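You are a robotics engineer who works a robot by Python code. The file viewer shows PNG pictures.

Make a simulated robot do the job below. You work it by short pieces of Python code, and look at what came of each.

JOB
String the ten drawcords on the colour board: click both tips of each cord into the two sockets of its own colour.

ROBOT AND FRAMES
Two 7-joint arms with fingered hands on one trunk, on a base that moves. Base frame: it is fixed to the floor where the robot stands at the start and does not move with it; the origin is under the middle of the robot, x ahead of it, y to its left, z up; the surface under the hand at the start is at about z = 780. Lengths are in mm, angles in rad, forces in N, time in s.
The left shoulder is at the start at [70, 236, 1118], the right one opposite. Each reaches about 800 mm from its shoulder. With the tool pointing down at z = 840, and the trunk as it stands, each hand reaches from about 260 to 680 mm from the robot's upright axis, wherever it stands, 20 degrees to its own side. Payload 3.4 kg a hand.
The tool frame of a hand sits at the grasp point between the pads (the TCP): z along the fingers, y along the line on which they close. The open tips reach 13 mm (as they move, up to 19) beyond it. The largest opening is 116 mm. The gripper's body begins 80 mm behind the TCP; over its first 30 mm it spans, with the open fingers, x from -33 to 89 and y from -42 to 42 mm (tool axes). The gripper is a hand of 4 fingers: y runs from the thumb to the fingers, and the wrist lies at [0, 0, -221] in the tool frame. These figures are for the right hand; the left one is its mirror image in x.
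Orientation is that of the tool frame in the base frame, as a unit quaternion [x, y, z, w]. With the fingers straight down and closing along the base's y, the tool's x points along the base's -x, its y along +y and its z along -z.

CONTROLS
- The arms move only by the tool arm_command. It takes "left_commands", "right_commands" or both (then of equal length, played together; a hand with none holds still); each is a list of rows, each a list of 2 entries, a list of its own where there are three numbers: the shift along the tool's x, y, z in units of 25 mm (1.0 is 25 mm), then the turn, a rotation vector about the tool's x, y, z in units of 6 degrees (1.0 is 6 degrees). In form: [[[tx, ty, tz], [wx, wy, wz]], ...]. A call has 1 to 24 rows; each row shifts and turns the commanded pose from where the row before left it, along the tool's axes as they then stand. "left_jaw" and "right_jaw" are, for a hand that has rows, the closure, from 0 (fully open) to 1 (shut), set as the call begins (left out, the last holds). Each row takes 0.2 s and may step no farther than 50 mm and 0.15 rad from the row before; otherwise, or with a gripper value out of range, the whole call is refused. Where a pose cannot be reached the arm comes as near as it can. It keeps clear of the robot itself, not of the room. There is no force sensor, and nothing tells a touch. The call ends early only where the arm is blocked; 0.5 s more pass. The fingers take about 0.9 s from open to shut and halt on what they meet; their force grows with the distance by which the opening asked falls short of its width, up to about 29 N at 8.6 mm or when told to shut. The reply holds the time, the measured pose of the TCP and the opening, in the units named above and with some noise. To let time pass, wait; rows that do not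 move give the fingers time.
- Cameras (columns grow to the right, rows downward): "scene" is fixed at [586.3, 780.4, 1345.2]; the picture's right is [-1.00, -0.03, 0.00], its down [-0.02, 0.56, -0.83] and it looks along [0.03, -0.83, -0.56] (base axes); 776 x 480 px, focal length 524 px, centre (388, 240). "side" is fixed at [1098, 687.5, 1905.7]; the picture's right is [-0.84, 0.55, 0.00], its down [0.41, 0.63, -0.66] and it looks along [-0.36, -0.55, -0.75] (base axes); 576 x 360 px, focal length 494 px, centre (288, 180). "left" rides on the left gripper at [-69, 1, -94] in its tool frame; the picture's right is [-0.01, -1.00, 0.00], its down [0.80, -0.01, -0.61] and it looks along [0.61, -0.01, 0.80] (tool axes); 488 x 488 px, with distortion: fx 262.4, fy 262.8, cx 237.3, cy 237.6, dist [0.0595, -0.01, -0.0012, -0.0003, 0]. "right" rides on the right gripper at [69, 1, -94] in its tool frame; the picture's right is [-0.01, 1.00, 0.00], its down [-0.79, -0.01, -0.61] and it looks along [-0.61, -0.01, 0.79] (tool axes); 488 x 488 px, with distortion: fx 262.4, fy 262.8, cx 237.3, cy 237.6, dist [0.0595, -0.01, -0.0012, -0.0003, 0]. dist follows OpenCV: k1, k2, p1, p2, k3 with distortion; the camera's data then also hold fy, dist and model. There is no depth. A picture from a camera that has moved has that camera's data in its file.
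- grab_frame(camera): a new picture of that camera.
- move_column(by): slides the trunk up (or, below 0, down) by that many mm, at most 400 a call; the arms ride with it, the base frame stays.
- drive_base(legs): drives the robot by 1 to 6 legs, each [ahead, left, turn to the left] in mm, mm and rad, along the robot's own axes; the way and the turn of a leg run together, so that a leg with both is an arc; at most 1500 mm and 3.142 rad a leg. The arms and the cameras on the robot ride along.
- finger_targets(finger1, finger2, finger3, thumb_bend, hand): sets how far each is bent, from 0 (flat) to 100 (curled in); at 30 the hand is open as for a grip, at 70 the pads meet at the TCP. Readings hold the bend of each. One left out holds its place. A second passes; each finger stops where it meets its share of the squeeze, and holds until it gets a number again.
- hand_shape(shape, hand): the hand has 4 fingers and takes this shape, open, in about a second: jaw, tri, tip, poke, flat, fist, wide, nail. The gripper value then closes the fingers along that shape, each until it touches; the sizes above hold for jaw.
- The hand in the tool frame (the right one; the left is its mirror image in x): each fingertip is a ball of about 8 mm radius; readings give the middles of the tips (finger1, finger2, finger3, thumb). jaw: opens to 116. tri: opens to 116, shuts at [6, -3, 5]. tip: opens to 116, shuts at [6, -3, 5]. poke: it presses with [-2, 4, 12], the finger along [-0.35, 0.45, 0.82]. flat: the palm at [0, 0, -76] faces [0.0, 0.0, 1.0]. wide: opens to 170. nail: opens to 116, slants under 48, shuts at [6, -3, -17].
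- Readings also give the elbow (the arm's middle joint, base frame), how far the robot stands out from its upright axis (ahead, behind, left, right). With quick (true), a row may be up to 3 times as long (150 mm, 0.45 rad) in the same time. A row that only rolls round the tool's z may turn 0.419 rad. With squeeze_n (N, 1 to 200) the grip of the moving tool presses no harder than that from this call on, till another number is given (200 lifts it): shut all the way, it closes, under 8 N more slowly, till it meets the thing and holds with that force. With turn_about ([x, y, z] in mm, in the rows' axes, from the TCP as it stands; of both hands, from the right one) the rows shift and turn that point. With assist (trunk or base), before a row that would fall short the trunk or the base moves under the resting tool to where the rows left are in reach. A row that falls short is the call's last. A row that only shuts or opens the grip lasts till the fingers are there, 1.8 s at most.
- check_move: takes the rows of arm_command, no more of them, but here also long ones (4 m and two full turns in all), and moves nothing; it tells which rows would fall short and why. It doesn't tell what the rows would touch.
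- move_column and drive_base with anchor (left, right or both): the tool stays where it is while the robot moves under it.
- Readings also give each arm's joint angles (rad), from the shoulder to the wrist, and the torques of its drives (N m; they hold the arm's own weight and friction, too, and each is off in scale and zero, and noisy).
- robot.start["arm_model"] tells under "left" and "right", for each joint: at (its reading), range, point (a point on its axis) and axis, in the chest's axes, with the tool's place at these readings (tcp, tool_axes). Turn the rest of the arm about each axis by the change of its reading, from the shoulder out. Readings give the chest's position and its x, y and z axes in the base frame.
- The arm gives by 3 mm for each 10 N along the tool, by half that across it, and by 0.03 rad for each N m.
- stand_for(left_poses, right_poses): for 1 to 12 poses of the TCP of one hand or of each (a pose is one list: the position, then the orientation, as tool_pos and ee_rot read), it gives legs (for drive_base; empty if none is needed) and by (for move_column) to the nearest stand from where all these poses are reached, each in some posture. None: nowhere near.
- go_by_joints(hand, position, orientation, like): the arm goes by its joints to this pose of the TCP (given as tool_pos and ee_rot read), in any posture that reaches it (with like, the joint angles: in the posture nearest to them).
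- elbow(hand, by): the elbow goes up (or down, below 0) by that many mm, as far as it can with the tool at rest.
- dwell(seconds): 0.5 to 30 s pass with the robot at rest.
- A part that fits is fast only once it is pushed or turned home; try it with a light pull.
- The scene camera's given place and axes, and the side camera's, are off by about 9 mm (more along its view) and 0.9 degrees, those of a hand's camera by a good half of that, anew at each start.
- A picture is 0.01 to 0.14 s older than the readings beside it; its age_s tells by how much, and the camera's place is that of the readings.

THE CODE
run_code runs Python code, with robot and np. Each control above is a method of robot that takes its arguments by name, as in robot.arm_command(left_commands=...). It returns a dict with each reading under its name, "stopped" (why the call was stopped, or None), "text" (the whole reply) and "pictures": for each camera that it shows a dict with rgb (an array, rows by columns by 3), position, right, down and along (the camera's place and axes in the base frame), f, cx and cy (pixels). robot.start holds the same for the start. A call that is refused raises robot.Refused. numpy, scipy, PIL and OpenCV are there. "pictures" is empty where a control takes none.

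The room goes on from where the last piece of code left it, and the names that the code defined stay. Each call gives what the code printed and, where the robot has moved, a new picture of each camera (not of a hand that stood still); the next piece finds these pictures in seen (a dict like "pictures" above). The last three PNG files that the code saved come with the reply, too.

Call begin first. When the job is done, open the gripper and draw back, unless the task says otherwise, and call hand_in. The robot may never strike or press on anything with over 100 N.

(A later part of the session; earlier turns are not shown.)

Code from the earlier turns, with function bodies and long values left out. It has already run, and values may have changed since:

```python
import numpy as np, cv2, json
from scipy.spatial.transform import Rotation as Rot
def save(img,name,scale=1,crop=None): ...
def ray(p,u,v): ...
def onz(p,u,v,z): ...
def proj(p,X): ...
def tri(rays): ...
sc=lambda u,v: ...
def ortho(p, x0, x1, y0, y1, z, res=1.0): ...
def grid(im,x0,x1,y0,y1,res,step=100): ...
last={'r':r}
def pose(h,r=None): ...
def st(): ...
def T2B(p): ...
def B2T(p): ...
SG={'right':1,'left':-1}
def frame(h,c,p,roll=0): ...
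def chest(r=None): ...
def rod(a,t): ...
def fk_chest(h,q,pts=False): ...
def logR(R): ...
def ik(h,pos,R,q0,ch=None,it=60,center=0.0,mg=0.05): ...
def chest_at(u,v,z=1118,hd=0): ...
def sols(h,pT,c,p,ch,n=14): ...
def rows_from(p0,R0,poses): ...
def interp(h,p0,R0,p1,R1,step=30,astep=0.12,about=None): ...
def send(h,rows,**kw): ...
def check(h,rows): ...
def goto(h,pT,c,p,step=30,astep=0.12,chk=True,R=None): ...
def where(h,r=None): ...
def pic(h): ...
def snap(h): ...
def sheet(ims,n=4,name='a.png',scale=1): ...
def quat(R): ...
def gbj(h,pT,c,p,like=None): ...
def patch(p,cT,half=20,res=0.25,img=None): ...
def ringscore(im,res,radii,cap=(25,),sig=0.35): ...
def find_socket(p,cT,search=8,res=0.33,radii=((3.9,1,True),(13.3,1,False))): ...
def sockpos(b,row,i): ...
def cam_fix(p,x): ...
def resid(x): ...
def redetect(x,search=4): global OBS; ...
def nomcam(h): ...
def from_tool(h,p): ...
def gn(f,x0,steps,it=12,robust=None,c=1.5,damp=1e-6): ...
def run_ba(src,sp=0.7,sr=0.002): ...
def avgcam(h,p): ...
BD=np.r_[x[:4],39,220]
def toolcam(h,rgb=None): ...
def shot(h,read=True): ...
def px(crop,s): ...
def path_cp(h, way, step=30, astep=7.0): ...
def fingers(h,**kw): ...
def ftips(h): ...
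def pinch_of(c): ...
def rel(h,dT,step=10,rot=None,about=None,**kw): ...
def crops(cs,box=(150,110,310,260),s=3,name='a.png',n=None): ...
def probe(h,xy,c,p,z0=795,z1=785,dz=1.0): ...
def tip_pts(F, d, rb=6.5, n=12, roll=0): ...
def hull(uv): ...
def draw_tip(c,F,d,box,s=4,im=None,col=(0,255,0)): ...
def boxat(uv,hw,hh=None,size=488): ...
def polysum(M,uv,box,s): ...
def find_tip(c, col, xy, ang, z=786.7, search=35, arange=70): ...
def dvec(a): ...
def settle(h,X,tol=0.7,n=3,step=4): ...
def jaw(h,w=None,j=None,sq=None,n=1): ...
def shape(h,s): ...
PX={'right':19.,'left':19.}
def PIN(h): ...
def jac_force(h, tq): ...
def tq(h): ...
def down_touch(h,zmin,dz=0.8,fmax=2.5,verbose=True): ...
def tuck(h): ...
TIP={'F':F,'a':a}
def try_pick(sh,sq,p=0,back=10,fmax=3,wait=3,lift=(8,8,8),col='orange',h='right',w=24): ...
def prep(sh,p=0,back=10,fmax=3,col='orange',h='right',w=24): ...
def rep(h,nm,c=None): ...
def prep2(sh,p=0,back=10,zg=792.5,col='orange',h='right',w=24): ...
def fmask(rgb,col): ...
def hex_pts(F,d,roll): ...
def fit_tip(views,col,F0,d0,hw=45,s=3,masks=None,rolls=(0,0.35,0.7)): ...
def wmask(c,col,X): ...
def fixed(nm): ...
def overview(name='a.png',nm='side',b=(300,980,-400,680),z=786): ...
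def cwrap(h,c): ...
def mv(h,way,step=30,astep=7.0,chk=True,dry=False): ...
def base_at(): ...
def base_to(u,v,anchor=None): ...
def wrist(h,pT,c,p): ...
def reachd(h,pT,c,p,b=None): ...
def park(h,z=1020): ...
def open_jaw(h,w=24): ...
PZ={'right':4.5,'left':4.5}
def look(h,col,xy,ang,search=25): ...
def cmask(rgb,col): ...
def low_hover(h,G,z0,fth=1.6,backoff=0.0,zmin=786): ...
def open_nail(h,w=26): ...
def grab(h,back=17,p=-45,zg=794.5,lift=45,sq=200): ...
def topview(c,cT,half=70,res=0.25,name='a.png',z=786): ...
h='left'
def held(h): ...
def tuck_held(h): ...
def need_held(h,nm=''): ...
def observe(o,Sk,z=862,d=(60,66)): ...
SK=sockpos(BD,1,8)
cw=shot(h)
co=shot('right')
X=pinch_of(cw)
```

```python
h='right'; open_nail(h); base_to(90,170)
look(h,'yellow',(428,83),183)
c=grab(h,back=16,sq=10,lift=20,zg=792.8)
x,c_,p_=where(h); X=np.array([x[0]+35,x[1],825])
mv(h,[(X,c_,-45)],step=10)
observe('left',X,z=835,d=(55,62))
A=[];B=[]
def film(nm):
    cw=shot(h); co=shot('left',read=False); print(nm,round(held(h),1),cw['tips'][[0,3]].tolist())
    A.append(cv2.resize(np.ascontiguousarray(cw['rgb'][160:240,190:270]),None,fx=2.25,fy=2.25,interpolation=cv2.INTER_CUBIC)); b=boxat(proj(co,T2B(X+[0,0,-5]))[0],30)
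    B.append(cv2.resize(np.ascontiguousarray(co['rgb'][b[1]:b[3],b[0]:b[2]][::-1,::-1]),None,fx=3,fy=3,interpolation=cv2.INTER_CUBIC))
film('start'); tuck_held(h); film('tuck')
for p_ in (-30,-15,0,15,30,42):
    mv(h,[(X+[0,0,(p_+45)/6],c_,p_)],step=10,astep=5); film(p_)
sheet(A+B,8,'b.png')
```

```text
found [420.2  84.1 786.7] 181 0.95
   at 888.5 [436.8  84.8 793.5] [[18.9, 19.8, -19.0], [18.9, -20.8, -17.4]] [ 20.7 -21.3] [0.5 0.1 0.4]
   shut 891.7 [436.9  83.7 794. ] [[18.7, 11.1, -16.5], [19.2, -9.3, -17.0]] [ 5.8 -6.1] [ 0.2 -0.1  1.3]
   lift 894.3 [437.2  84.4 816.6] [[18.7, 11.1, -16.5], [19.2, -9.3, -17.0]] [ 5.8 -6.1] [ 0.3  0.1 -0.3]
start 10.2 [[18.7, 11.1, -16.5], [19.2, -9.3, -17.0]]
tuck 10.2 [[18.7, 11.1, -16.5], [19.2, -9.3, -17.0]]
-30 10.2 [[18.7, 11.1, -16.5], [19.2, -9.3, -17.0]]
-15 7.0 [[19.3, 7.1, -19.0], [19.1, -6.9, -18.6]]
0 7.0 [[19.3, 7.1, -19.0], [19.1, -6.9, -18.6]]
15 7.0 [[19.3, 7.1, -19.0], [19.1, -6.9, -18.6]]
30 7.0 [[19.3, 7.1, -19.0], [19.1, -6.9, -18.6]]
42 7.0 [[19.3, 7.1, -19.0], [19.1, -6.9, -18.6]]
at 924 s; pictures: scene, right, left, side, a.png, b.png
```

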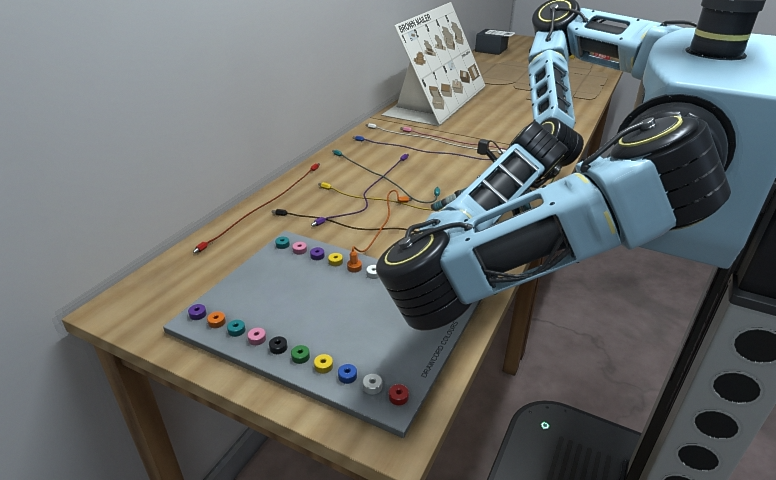

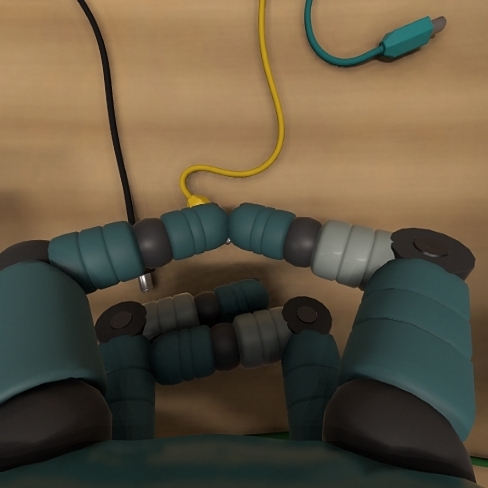

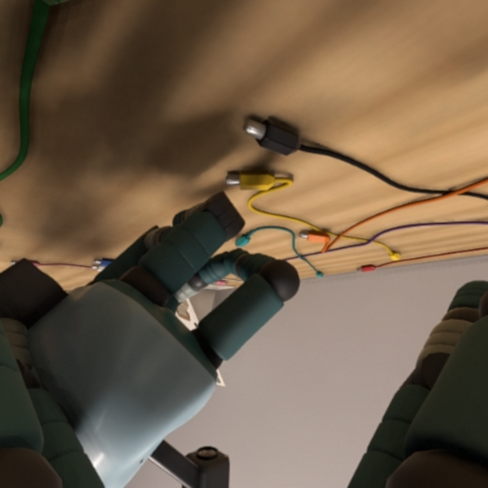

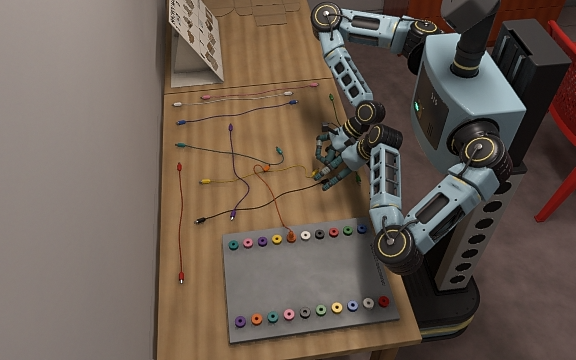

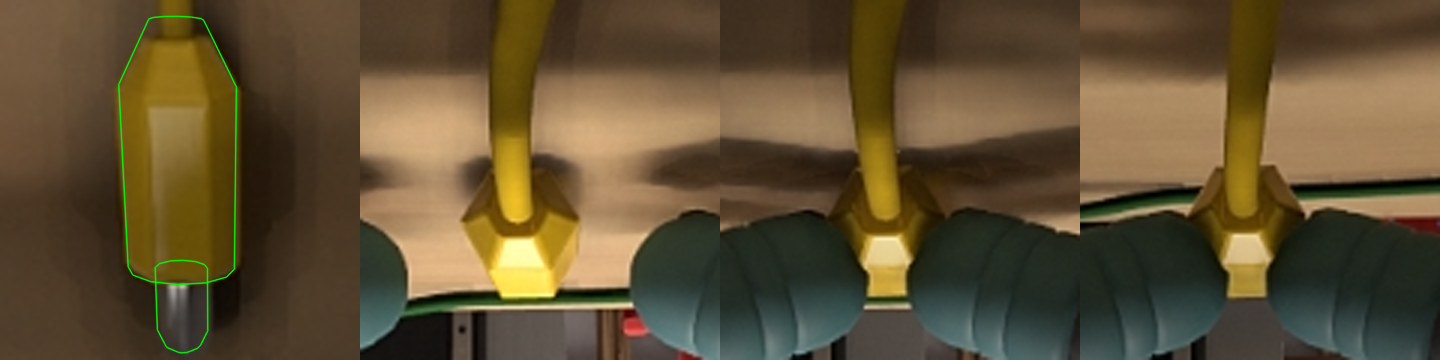

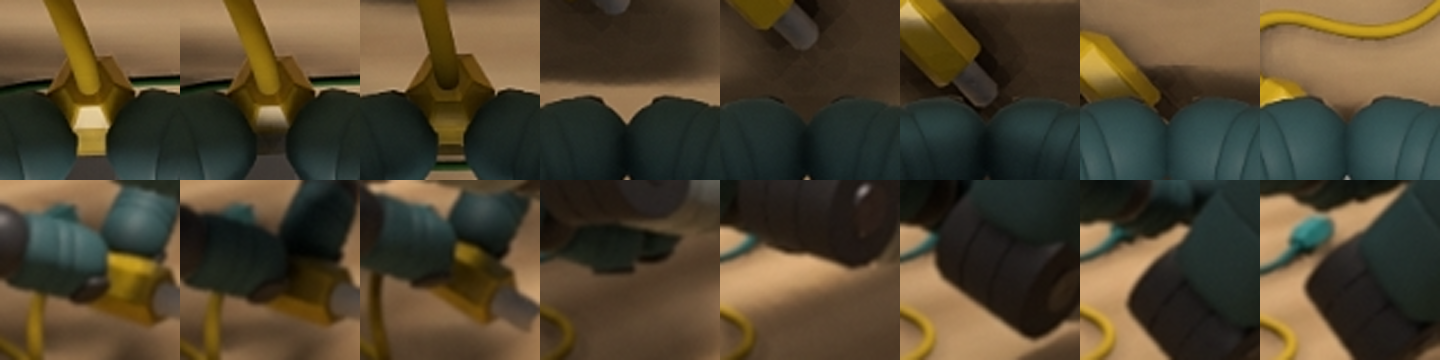

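```python
mv('left',[((380,250,930),110,-10)]); park('left')
mv(h,[((470,84,880),0,0)]); open_nail(h)
def look(h,col,xy,ang,search=25):
    PX[h]=19.; F=np.r_[xy,0]+10*dvec(ang); x,c,p=where(h); way=[]
    if x[2]<880 and np.hypot(*(x-F)[:2])>60: way.append(((x[0],x[1],900),c,p))
    if np.hypot(*(x-F)[:2])>60: way.append(((F[0],F[1],900),ang+180,0))
    mv(h,way+[((F[0],F[1],845),ang+180,0)])
    c=shot(h); F,a,s,im=find_tip(c,col,xy,ang,search=search); TIP.update(F=F,a=a,col=col,h=h,im=im,c=c); print('found',F.round(1),round(a),round(s,2))
    return s
def rep(h,nm,c=None):
    c=c or shot(h,read=False); k=[0,3] if PX[h]>0 else [1,2]; print('  ',nm,pinch_of(c).round(1),c['tips'][k].tolist(),jac_force(h,tq(h)-TIP['t0']).round(1)); return c
def held(h):
    f=np.array(last['r'][h+'_fingertips']); return (f[1,1]-f[2,1])/2
def own_crop(c,s=3,hw=45):
    uv=proj(toolcam(c['h']),PIN(c['h'])+[0,0,5])[0]; b=boxat(uv-[0,10],hw)
    return cv2.resize(np.ascontiguousarray(c['rgb'][b[1]:b[3],b[0]:b[2]]),None,fx=s,fy=s,interpolation=cv2.INTER_CUBIC)
def grab(h,back=14,p=0,zg=793,lift=25,sq=20):
    PX[h]=-19.; F,a=TIP['F'],TIP['a'];G=F-back*dvec(a)
    mv(h,[((G[0],G[1],825),a+180,p),((G[0],G[1],805),a+180,p)],step=12)
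    c=settle(h,[G[0],G[1],zg+4]); TIP['t0']=tq(h); c0=settle(h,[G[0],G[1],zg],tol=0.6,n=2); rep(h,'at',c0)
    jaw(h,j=1,sq=sq); st();st();st(); c1=rep(h,'shut')
    rel(h,[0,0,4]); rel(h,[0,0,lift],step=6); c2=rep(h,'lift',shot(h))
    TIP['back']=back
    sheet([TIP['im']]+[own_crop(c,4) for c in (c0,c1,c2)],4); return c2
look(h,'yellow',(470,100),222,search=35)
c=grab(h)
x,c_,p_=where(h); A=[]
for p_ in (15,30,45,60,72,83):
    mv(h,[((x[0]+10+p_,x[1],825+p_/3),c_,p_)],step=10,astep=5); c=shot(h); A.append(own_crop(c,2.5)); print(p_,round(held(h),1))
robot.dwell(seconds=8); c=shot(h); A.append(own_crop(c,2.5)); print(round(held(h),1))
sheet(A,7,'b.png')
```

```text
found [473.6  94.4 786.7] 221 0.99
   at [484.1 103.9 793. ] [[-18.5, 20.8, -16.3], [-19.1, -20.5, -17.2]] [-0.  -0.2  0.7]
   shut [484.1 103.8 793.3] [[-18.7, 9.8, -16.7], [-18.8, -9.8, -17.3]] [ 0.2 -0.4  1.7]
   lift [485.  103.8 822.9] [[-19.4, 10.3, -16.4], [-19.4, -9.1, -17.2]] [ 0.1 -0.4  1. ]
15 9.0
30 9.0
45 9.1
60 8.7
72 8.7
83 8.7
8.7
at 972 s; pictures: scene, right, left, side, a.png, b.png
```

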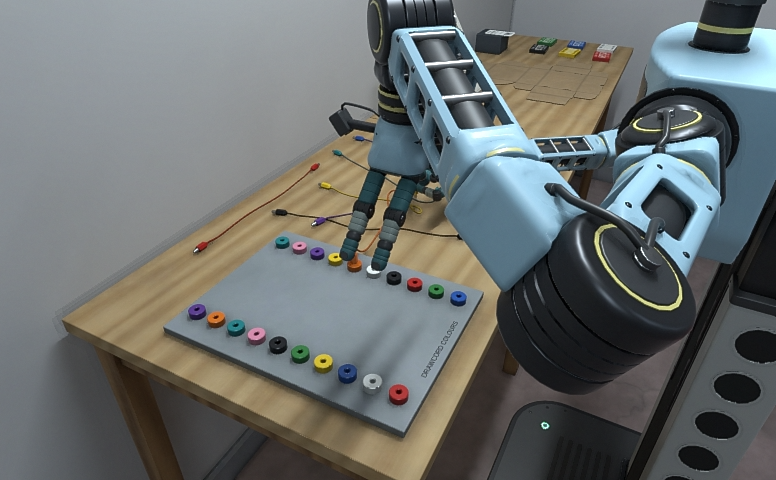

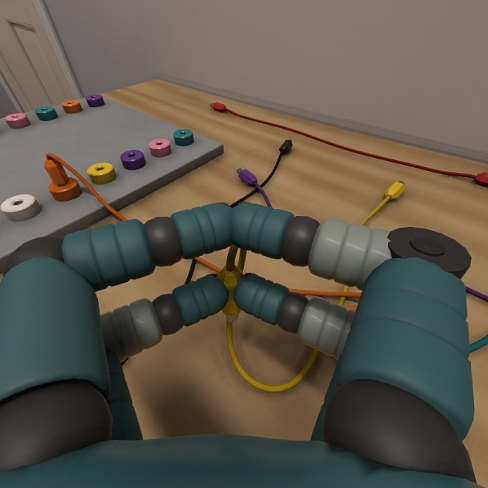

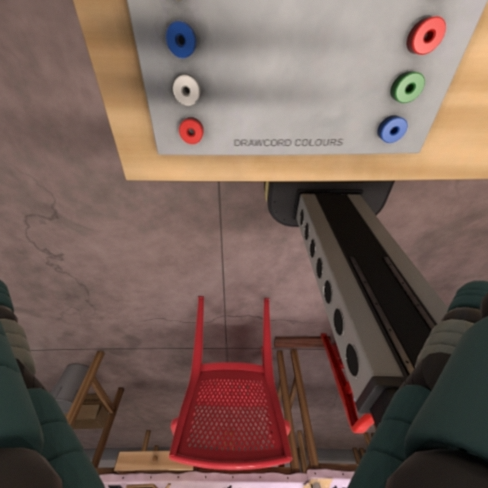

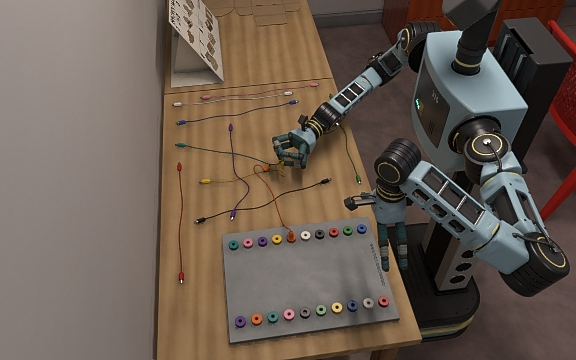

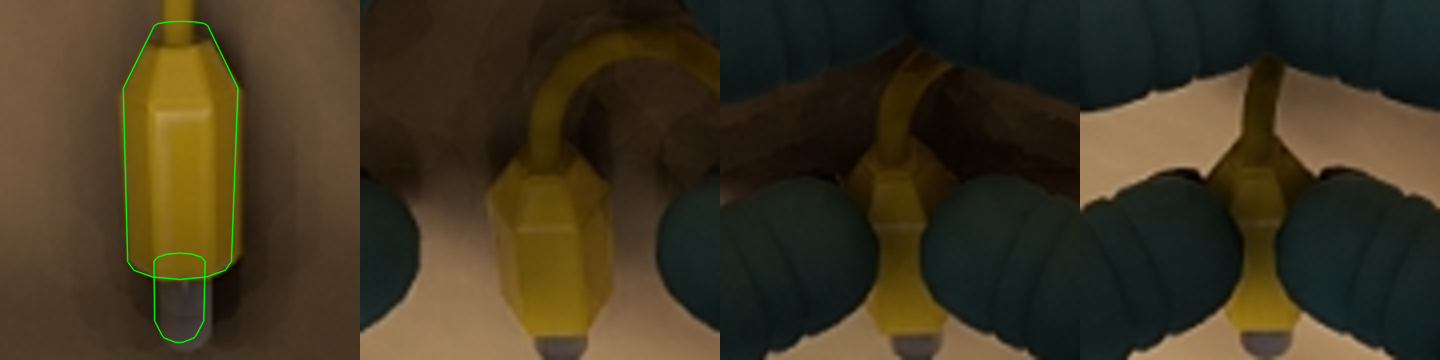

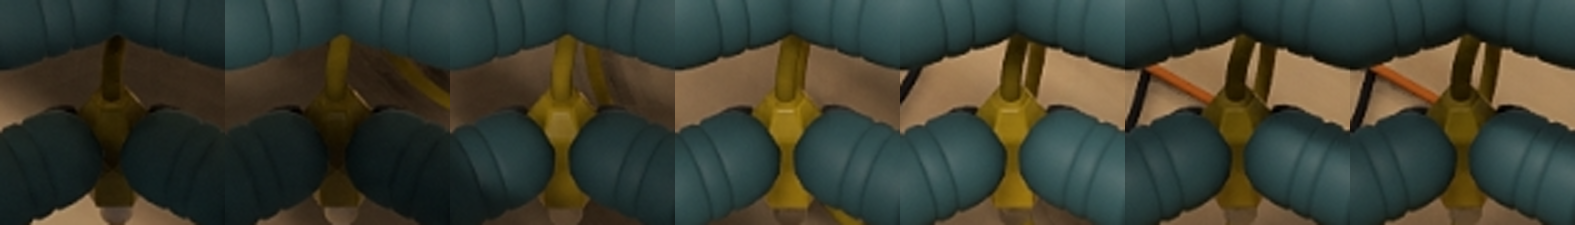

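```python
mv(h,[((490,90,835),15,10),((445,84,820),3,0),((440,84,795),3,0)],step=12)
jaw(h,26,sq=200); rel(h,[0,0,40]); PX[h]=19.; park(h)
h='left'; open_nail(h); base_to(190,110)
look(h,'orange',(628,62),235,search=25)
topview(TIP['c'],(628,62),60,name='b.png'); save(TIP['im'],'a.png')
```

```text
Traceback (most recent call last):
  File "code73", line 2, in <module>
    mv(h,[((490,90,835),15,10),((445,84,820),3,0),((440,84,795),3,0)],step=12)
    ~~^^^^^^^^^^^^^^^^^^^^^^^^^^^^^^^^^^^^^^^^^^^^^^^^^^^^^^^^^^^^^^^^^^^^^^^^
  File "code55", line 13, in mv
    raise RuntimeError(msg)
RuntimeError: CHECK: right hand would fall short: row 5 (row 5: joint 5 at its end (1 is at the shoulder); short by 8.0 mm and 0.105 rad; another posture of the arm reaches the last pose; with assist the robot looks for a place from which the rows are in reach)
at 972 s; pictures: scene, side
```

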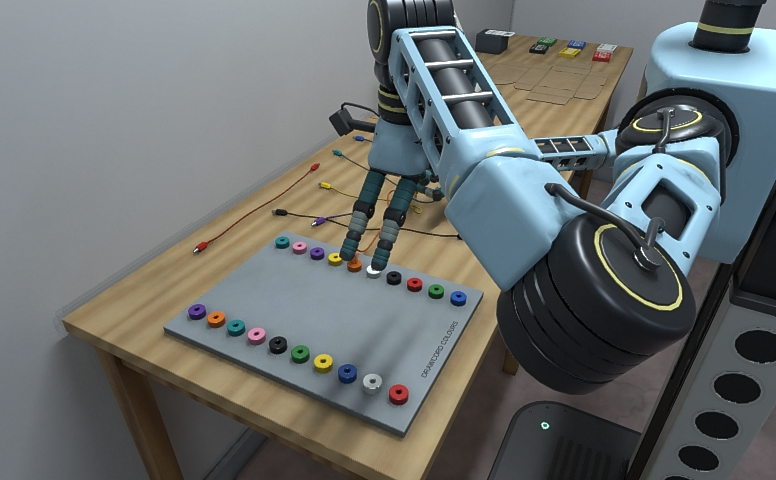

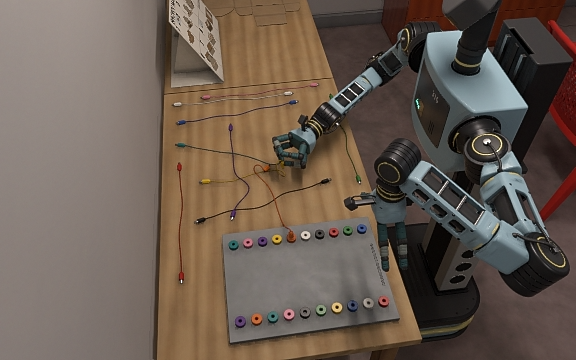

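```python
print(where(h),last['r']['right_joint angles'],B2T(last['r']['right_elbow']))
for way in ([((560,104,850),41,60),((530,104,840),41,30),((500,100,830),41,0)],[((578,104,870),60,60),((530,104,850),60,20),((500,100,830),41,0)]):
    ok=mv(h,way,step=12,dry=True); print(ok)
    if ok: mv(h,way,step=12); break
print(where(h),last['r']['right_joint angles'],held(h))
```

```text
(array([576. , 103.8, 851.2]), np.float64(41.2), np.float64(83.1)) [0.068, 0.71, -0.637, 2.058, -2.88, 0.19, -1.229] [ 198.649 -230.99   900.2  ]
True
(array([501.8,  99.4, 830.9]), np.float64(41.2), np.float64(-0.0)) [0.89, 0.401, -1.075, 1.803, -2.157, 1.855, -1.133] 4.75
at 975 s; pictures: scene, right, side
```

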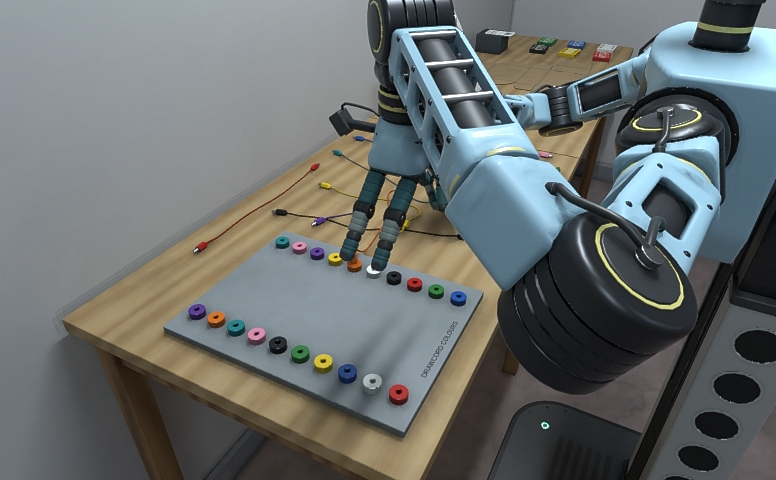

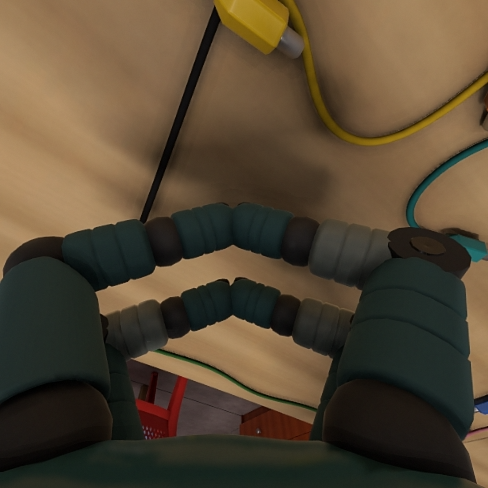

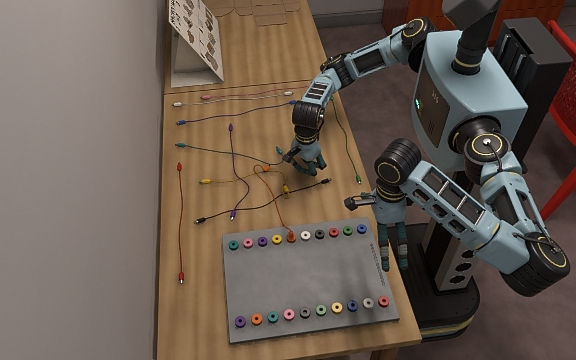

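```python
PX[h]=19.; open_nail(h); mv(h,[((560,60,900),20,25)]); jaw(h,80); c=shot(h)
topview(c,(620,60),130,res=0.33)
```

```text
at 980 s; pictures: scene, right, side, a.png
```

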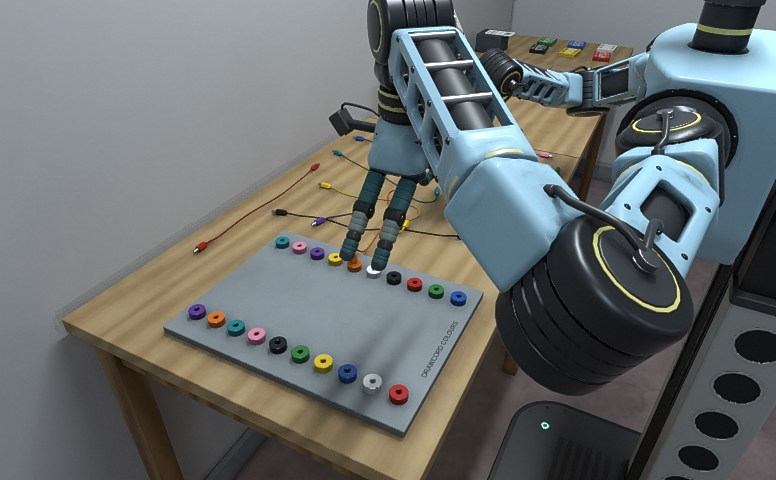

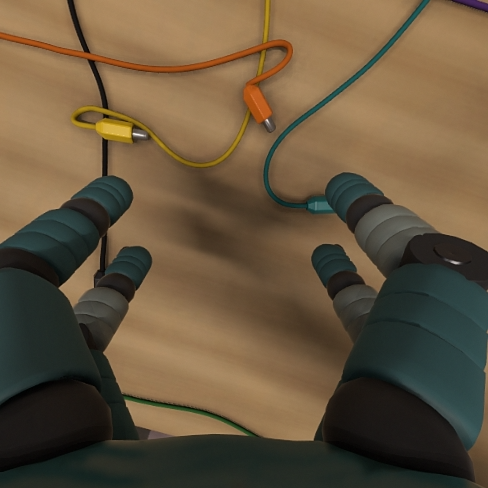

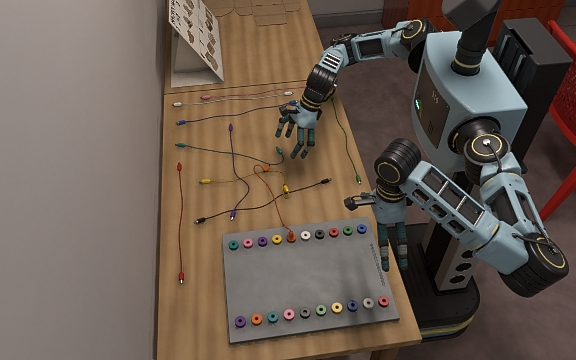

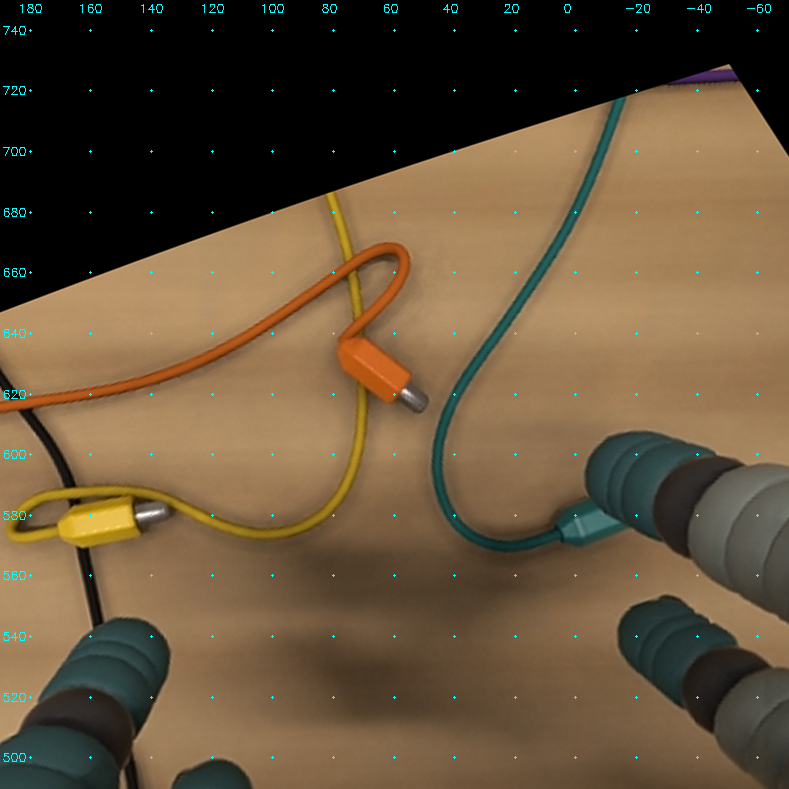

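```python
def froll(h,c,p,rho):
    R=frame(h,c,p); return R@Rot.from_rotvec([np.radians(rho),0,0]).as_matrix()
def grab(h,back=14,rho=15,zg=786.4,lift=25,sq=20,w=12):
    PX[h]=-19.; F,a=TIP['F'],TIP['a'];G=F-back*dvec(a);G[2]=zg
    jaw(h,w,sq=200); PZ[h]=-9.0; st(); R=froll(h,a+180,0,rho); zt=B2T(R[:,2])
    if not goto(h,G-zt*28,0,0,step=12,R=R): raise RuntimeError('reach')
    settle(h,G-zt*14,tol=1.0,n=2); settle(h,G-zt*5,n=2); TIP['t0']=tq(h); c0=settle(h,G,tol=0.55,n=3); rep(h,'at',c0)
    jaw(h,j=1,sq=sq); st();st(); c1=rep(h,'shut')
    rel(h,[0,0,4]); rel(h,[0,0,lift],step=6)
    goto(h,where(h)[0],a+180,0,chk=False); c2=rep(h,'lift',shot(h))
    TIP['back']=back
    sheet([TIP['im']]+[own_crop(c,4) for c in (c0,c1,c2)],4); return c2
def open_nail(h,w=26):
    if last['r'][h+'_shape']!='nail':
        if last['r'][h+'_shape']=='fingers' and last['r'][h+'_bend'][1]>80: fingers(h,finger3=45); fingers(h,finger2=45)
        shape(h,'nail')
    jaw(h,w,sq=200); st(); PZ[h]=-17.5; PX[h]=19.
open_nail(h); base_to(120,170)
look(h,'teal',(578,-8),283)
c=grab(h)
```

```text
found [582.7 -16.6 786.7] 293 0.79
   at [576.8  -4.2 786.9] [[-19.9, 13.4, -17.6], [-18.9, -14.0, -18.5]] [ 0.4 -0.   0.7]
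   shut [576.6  -3.2 787.9] [[-18.6, 9.8, -17.1], [-18.2, -8.9, -17.0]] [0.5 0.1 2.6]
   lift [577.5  -4.1 815.9] [[-19.7, 9.8, -16.6], [-19.3, -8.0, -17.9]] [-0.8 -0.3  1.7]
at 1008 s; pictures: scene, right, left, side, a.png
```

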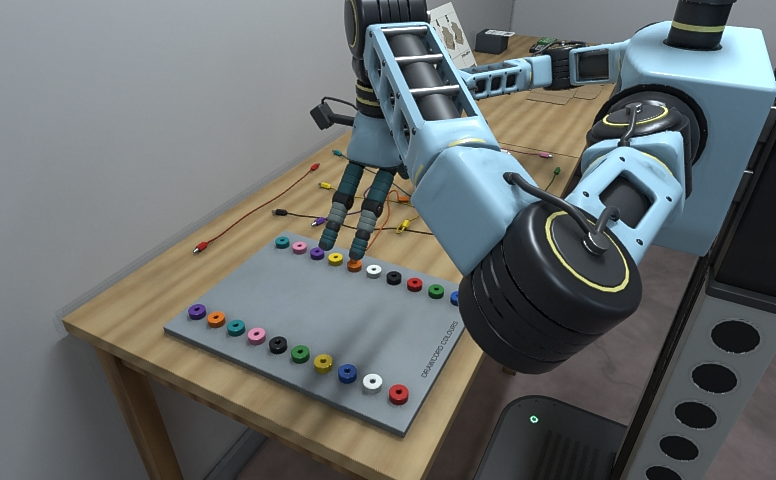

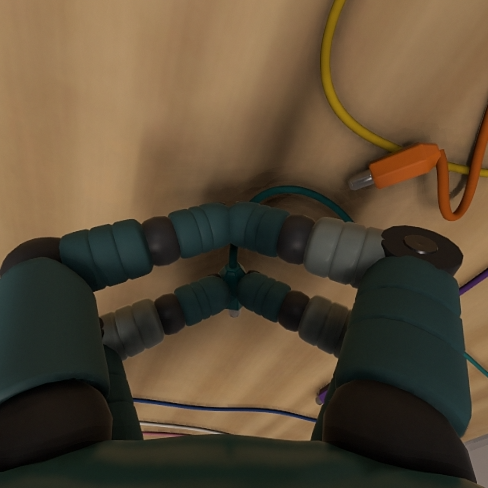

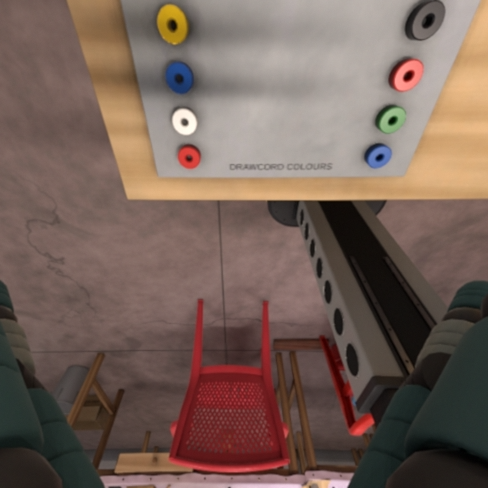

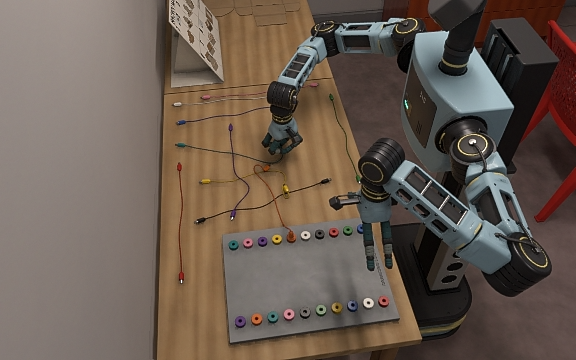

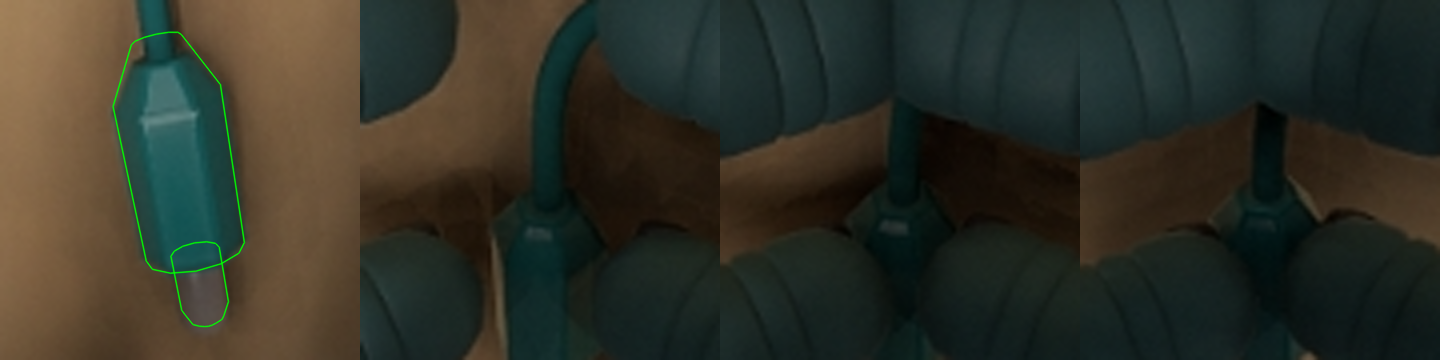

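```python
def own_crop(c,s=3,hw=36):
    uv=proj(toolcam(c['h']),[PX[c['h']]*SG[c['h']],0,-12])[0]; b=boxat(uv,hw)
    im=cv2.resize(np.ascontiguousarray(c['rgb'][b[1]:b[3],b[0]:b[2]]),(90*int(s*2)//2,)*2,interpolation=cv2.INTER_CUBIC).astype(np.float32)
    return (np.clip(im/max(90,np.percentile(im,98)),0,1)**0.75*255).astype(np.uint8)
A=[own_crop(c)]
for k,(X,c_,p_) in enumerate([((600,-20,830),100,30),((610,-20,850),90,75),((600,-20,830),80,10),((610,-30,860),95,80),((590,-10,830),60,0),((610,-20,870),90,70),((600,-20,830),100,0)]):
    mv(h,[(X,c_,p_)],step=15); c=shot(h); A.append(own_crop(c)); print(k,round(held(h),1),last['r']['right_joint angles'])
    if held(h)<7.3: break
sheet(A,4)
```

```text
0 8.9 [1.005, 0.915, -1.11, 1.658, -1.442, 1.354, -2.695]
1 8.4 [0.386, 0.545, -0.145, 1.361, -1.264, 1.592, -3.011]
2 8.4 [0.738, 0.618, -0.709, 1.747, -2.089, 1.773, -2.213]
Traceback (most recent call last):
  File "code77", line 8, in <module>
    mv(h,[(X,c_,p_)],step=15); c=shot(h); A.append(own_crop(c)); print(k,round(held(h),1),last['r']['right_joint angles'])
    ~~^^^^^^^^^^^^^^^^^^^^^^^
  File "code55", line 13, in mv
    raise RuntimeError(msg)
RuntimeError: CHECK: right hand would fall short: row 11 (row 11: joint 6, 7 at its end (1 is at the shoulder); short by 5.0 mm and 0.052 rad; another posture of the arm reaches the last pose; with assist the robot looks for a place from which the rows are in reach)
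at 1017 s; pictures: scene, right, side
```

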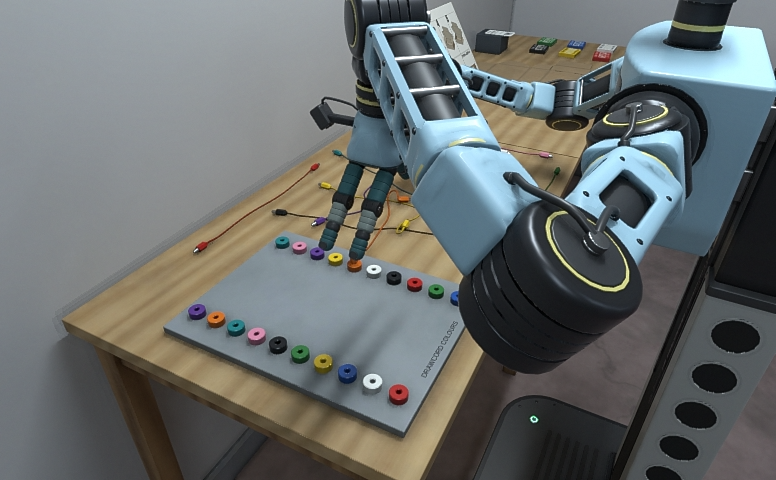

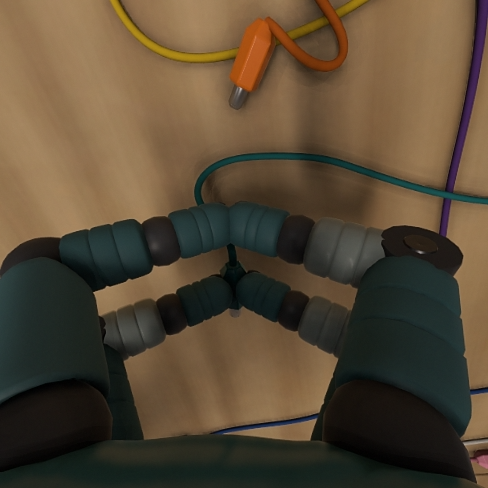

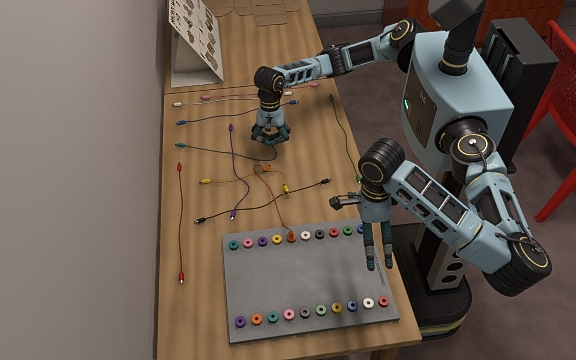

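```python
sheet(A,4)
def family(h,pT,c,p,ch,seed,n=None):
    R=frame(h,c,p);pos=T2B(pT)-R@PIN(h);out=[]
    for q3 in (-2.2,-1.9,-1.6,-1.3,-1.0,-0.7,-0.4):
        q0=np.array(seed,float);q0[2]=q3;q0[0]=max(0.2,-q3*0.8)
        q,e,el=ik(h,pos,R,q0,ch,mg=0.0)
        if e<3e-3: out.append((q,B2T(el)))
    return out
for us,bu,bv,z in [(743,230,290,1118),(743,230,200,1118),(560,80,290,1118),(560,160,200,1118),(392,0,290,1118),(392,0,200,1118),(560,80,330,1050)]:
    print(us,bu,bv,z)
    for q,el in family('right',(us,338,824),90,83,chest_at(bu,bv,z),[1.4,0.6,-1.6,1.5,-0.8,0.9,-2.6])[::2]: print('   ',q.round(2),el.round())
```

```text
743 230 290 1118
743 230 200 1118
560 80 290 1118
560 160 200 1118
    [ 0.41  0.29 -0.9   1.58 -1.31  0.73 -2.93] [351. -92. 879.]
    [ 0.33  0.22 -0.79  1.58 -1.44  0.83 -2.9 ] [334. -75. 868.]
    [ 0.52  0.36 -1.06  1.58 -1.14  0.62 -2.99] [ 372. -109.  896.]
    [ 0.24  0.12 -0.66  1.58 -1.57  0.94 -2.89] [315. -52. 858.]
392 0 290 1118
    [ 0.14  0.35 -0.54  1.74 -1.41  1.03 -2.94] [129. -25. 862.]
    [ 0.21  0.44 -0.65  1.74 -1.3   0.93 -2.97] [143. -46. 874.]
    [ 0.24  0.47 -0.69  1.74 -1.25  0.89 -2.98] [149. -54. 879.]
    [-0.   -0.01 -0.22  1.74 -1.74  1.38 -2.94] [ 95.  63. 845.]
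392 0 200 1118
    [ 0.41  0.31 -0.93  1.61 -1.3   0.7  -2.92] [190. -98. 880.]
    [ 0.32  0.24 -0.81  1.61 -1.44  0.8  -2.89] [171. -80. 868.]
    [ 0.52  0.38 -1.08  1.61 -1.13  0.59 -2.99] [ 211. -114.  898.]
    [ 0.22  0.13 -0.67  1.61 -1.58  0.93 -2.88] [149. -55. 857.]
560 80 330 1050
    [ 0.67  0.61 -0.89  1.55 -0.88  0.91 -3.  ] [309. -44. 876.]
    [ 0.67  0.61 -0.89  1.55 -0.88  0.91 -3.  ] [309. -44. 876.]
    [ 0.67  0.61 -0.89  1.55 -0.88  0.91 -3.  ] [309. -44. 877.]
    [ 0.42  0.31 -0.42  1.55 -1.35  1.21 -2.83] [279.  22. 820.]
at 1017 s; pictures: a.png
```

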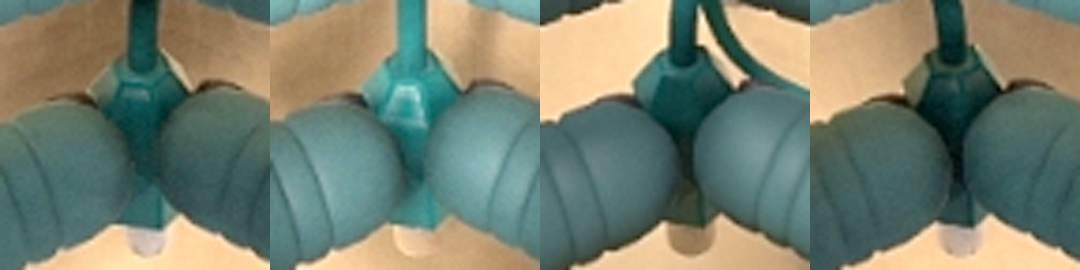

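```python
mv(h,[((585,-20,815),85,0),((585,-20,788.5),85,0)],step=10); print(held(h))
jaw(h,20,sq=200); rel(h,[0,0,40]); PX[h]=19.;PZ[h]=-17.5
mv(h,[((520,-80,1000),60,0)])
seed=[1.4,0.6,-1.6,1.5,2.0,-0.9,0.3]
PX[h]=-19.;PZ[h]=-9.
for us,bu,bv,z in [(743,250,290,1118),(743,250,180,1118),(560,100,290,1118),(392,0,290,1118),(392,-40,290,1118)]:
    print(us,bu,bv,z)
    for q,el in family('right',(us,338,824),90,83,chest_at(bu,bv,z),seed)[::3]: print('   ',q.round(2),el.round())
for c_ in (-20,0,45,90,180,270,290):
    print(c_,[ (q.round(2),el.round()) for q,el in family('right',(600,0,787),c_,0,chest_at(150,200),[1.4,0.6,-1.6,1.5,1.5,-1.3,(135-c_)/60])[2:3]])
print(last['r']['right_joint angles'],last['r']['left_joint angles'])
```

```text
8.45
743 250 290 1118
    [ 0.9   0.51 -1.35  1.27  2.72 -0.8  -0.27] [520. -53. 967.]
    [ 0.73  0.45 -1.07  1.27  2.39 -0.88 -0.11] [500. -41. 936.]
    [ 0.51  0.27 -0.65  1.27  1.94 -1.08  0.06] [469.  -2. 896.]
743 250 180 1118
    [ 0.89  0.18 -1.3   1.06  2.57 -0.71 -0.2 ] [535. -77. 952.]
    [ 0.77  0.14 -1.09  1.06  2.28 -0.78 -0.07] [519. -67. 932.]
    [ 0.62  0.02 -0.76  1.06  1.88 -0.93  0.04] [493. -41. 907.]
560 100 290 1118
    [ 0.84  0.59 -1.33  1.44  2.68 -0.71 -0.25] [353. -74. 961.]
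    [ 0.66  0.53 -1.07  1.44  2.37 -0.8  -0.08] [331. -62. 931.]
    [ 0.41  0.33 -0.65  1.44  1.91 -1.03  0.11] [294. -19. 886.]
392 0 290 1118
    [ 0.78  0.74 -1.41  1.74  2.71 -0.54 -0.31] [ 227. -108.  964.]
    [ 0.53  0.67 -1.09  1.74  2.31 -0.65 -0.04] [195. -96. 927.]
    [ 0.22  0.45 -0.66  1.74  1.86 -0.92  0.17] [145. -48. 875.]
392 -40 290 1118
    [ 0.84  0.66 -1.4   1.58  2.74 -0.63 -0.3 ] [205. -90. 967.]
    [ 0.6   0.59 -1.08  1.58  2.35 -0.73 -0.06] [176. -77. 928.]
    [ 0.33  0.38 -0.65  1.58  1.89 -0.98  0.14] [133. -31. 880.]
-20 [(array([ 1.34,  0.85, -1.65,  1.73,  1.38, -1.35,  2.83]), array([ 414., -222., 1071.]))]
0 [(array([ 1.34,  0.83, -1.65,  1.72,  1.38, -1.35,  2.49]), array([ 418., -218., 1071.]))]
45 [(array([ 1.35,  0.81, -1.66,  1.74,  1.37, -1.36,  1.75]), array([ 422., -213., 1070.]))]
90 [(array([ 1.35,  0.82, -1.67,  1.8 ,  1.36, -1.36,  1.01]), array([ 419., -216., 1070.]))]
180 [(array([ 1.34,  0.92, -1.67,  1.89,  1.34, -1.35, -0.56]), array([ 401., -235., 1073.]))]
270 [(array([ 1.34,  0.92, -1.66,  1.82,  1.37, -1.34, -2.22]), array([ 400., -236., 1074.]))]
290 [(array([ 1.34,  0.9 , -1.66,  1.79,  1.38, -1.34, -2.58]), array([ 403., -233., 1074.]))]
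[1.297, 1.152, -0.969, 2.126, -1.484, 1.922, -1.66] [1.237, 1.545, -0.75, 2.264, -1.253, 1.946, -0.791]
at 1023 s; pictures: scene, right, side
```

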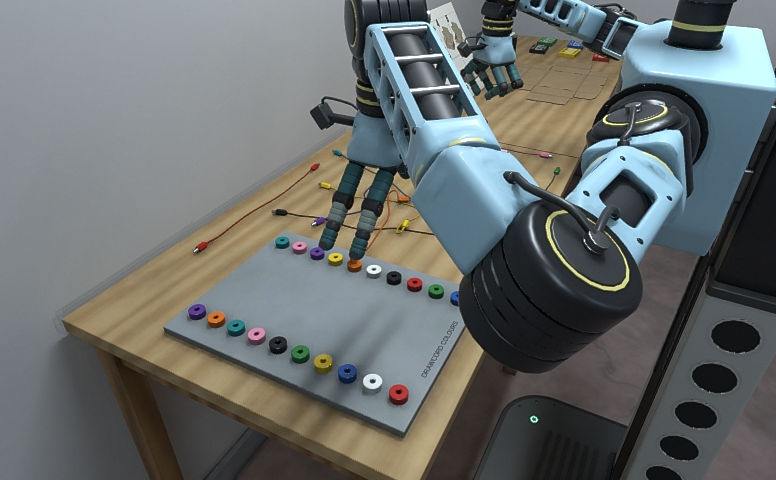

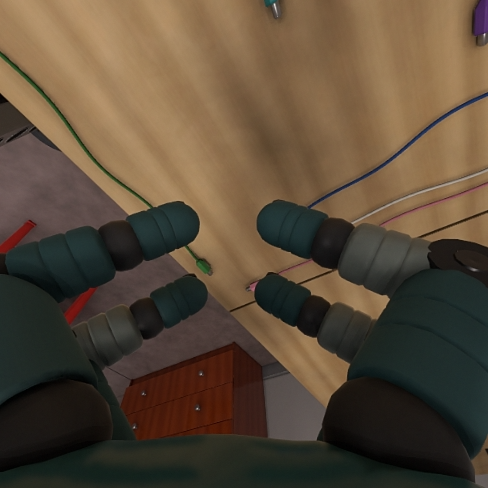

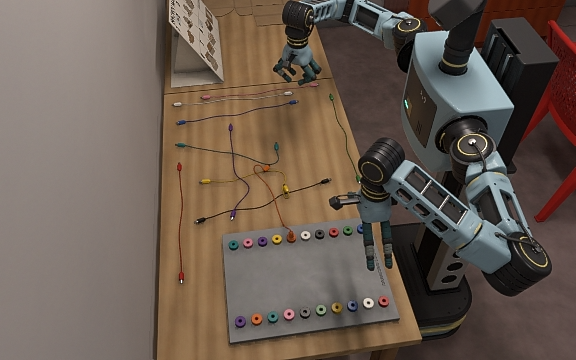

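```python
def cwrap(h,c): return (c+40)%360-40 if h=='right' else (c-40)%360+40
PX[h]=19.;PZ[h]=-17.5
print(gbj('right',(520,-80,1000),90,0,[1.6,0.9,-1.6,2.0,1.4,-1.5,1.0]),last['r']['right_joint angles'],where('right'))
open_nail('left')
print(gbj('left',(520,430,1000),270,0,[1.6,0.9,-1.6,2.0,1.4,-1.5,1.0]),last['r']['left_joint angles'],where('left'))
def park(h,z=990):
    PX[h]=19.; b,_=base_at(); x,c,p=where(h); way=[]
    if x[2]<900: way.append(((x[0],x[1],900),c,p))
    mv(h,way+[((b[0]+370,b[1]-SG[h]*300,z),180-SG[h]*70,0)])
park('left'); park('right'); print(last['r']['left_joint angles'],last['r']['right_joint angles'])
```

```text
True [1.644, 1.203, -1.372, 2.091, 1.726, -1.784, 0.909] (array([ 520.6,  -80.6, 1000.3]), np.float64(90.0), np.float64(0.1))
True [1.487, 1.253, -1.246, 2.096, 1.67, -1.789, 0.85] (array([519.6, 430.6, 999.8]), np.float64(270.0), np.float64(0.2))
[1.445, 1.41, -1.182, 2.161, 1.705, -1.803, 0.415] [1.522, 1.415, -1.264, 2.171, 1.716, -1.787, 0.422]
at 1037 s; pictures: scene, right, left, side
```

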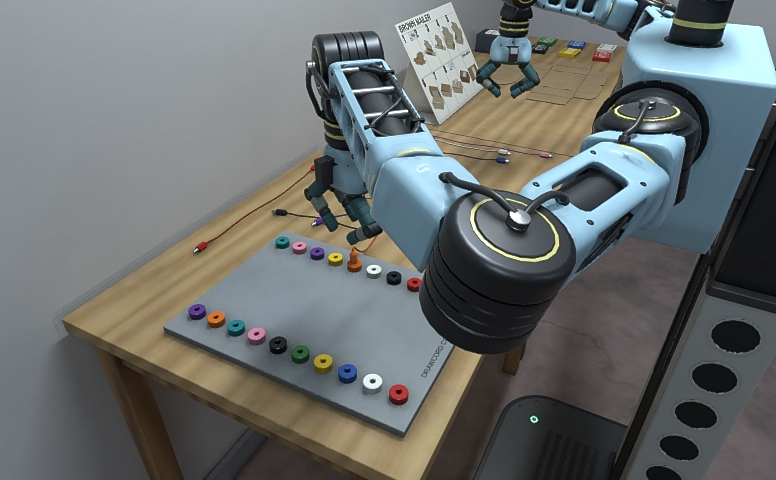

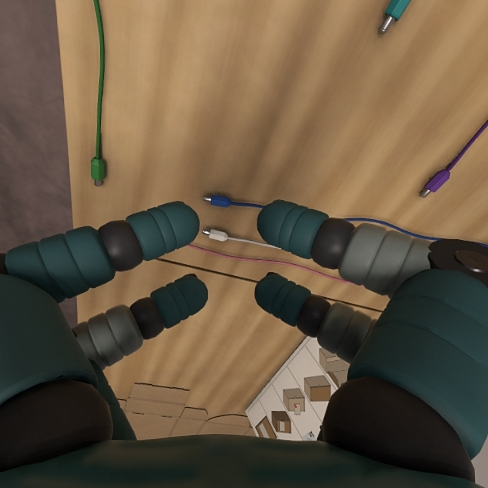

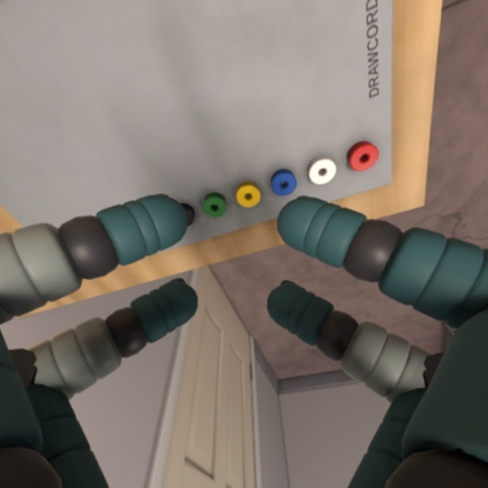

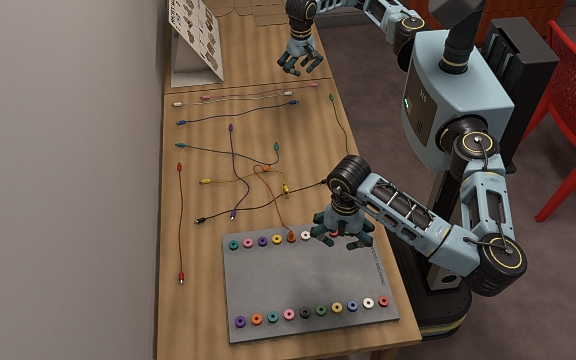

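```python
def need_held(h,nm=''):
    y=held(h); print('  held',nm,round(y,1),'elbow z',round(last['r'][h+'_elbow'][2]))
    if y<7.3: raise RuntimeError('tip lost at '+nm)
h='right'; base_to(245,190)
look(h,'teal',(585,-20),265)
c=grab(h); need_held(h,'lift')
SK=sockpos(BD,0,9)
mv(h,[((650,50,890),90,10),((735,200,890),90,45)],step=20); need_held(h,'mid')
mv(h,[((SK[0],SK[1]-10,865),90,83),((SK[0],SK[1],845),90,83)],step=15); need_held(h,'over'); print(last['r']['right_joint angles'])
```

```text
found [584.6 -37.1 786.7] 265 0.85
   at [584.9 -23.1 784.9] [[-19.3, 13.7, -17.7], [-19.0, -13.6, -17.4]] [0.1 0.3 0.3]
   shut [584.8 -22.6 786.3] [[-18.8, 9.8, -16.4], [-18.7, -9.0, -17.1]] [0.4 0.2 2.5]
   lift [584.2 -22.9 814.9] [[-19.1, 9.9, -16.5], [-18.8, -8.3, -17.0]] [-0.8  0.1  4.6]
  held lift 9.1 elbow z 1068
  held mid 9.1 elbow z 1029
  held over 9.1 elbow z 925
[0.709, 0.134, -0.937, 1.147, 2.065, -0.833, 0.059]
at 1068 s; pictures: scene, right, left, side, a.png
```

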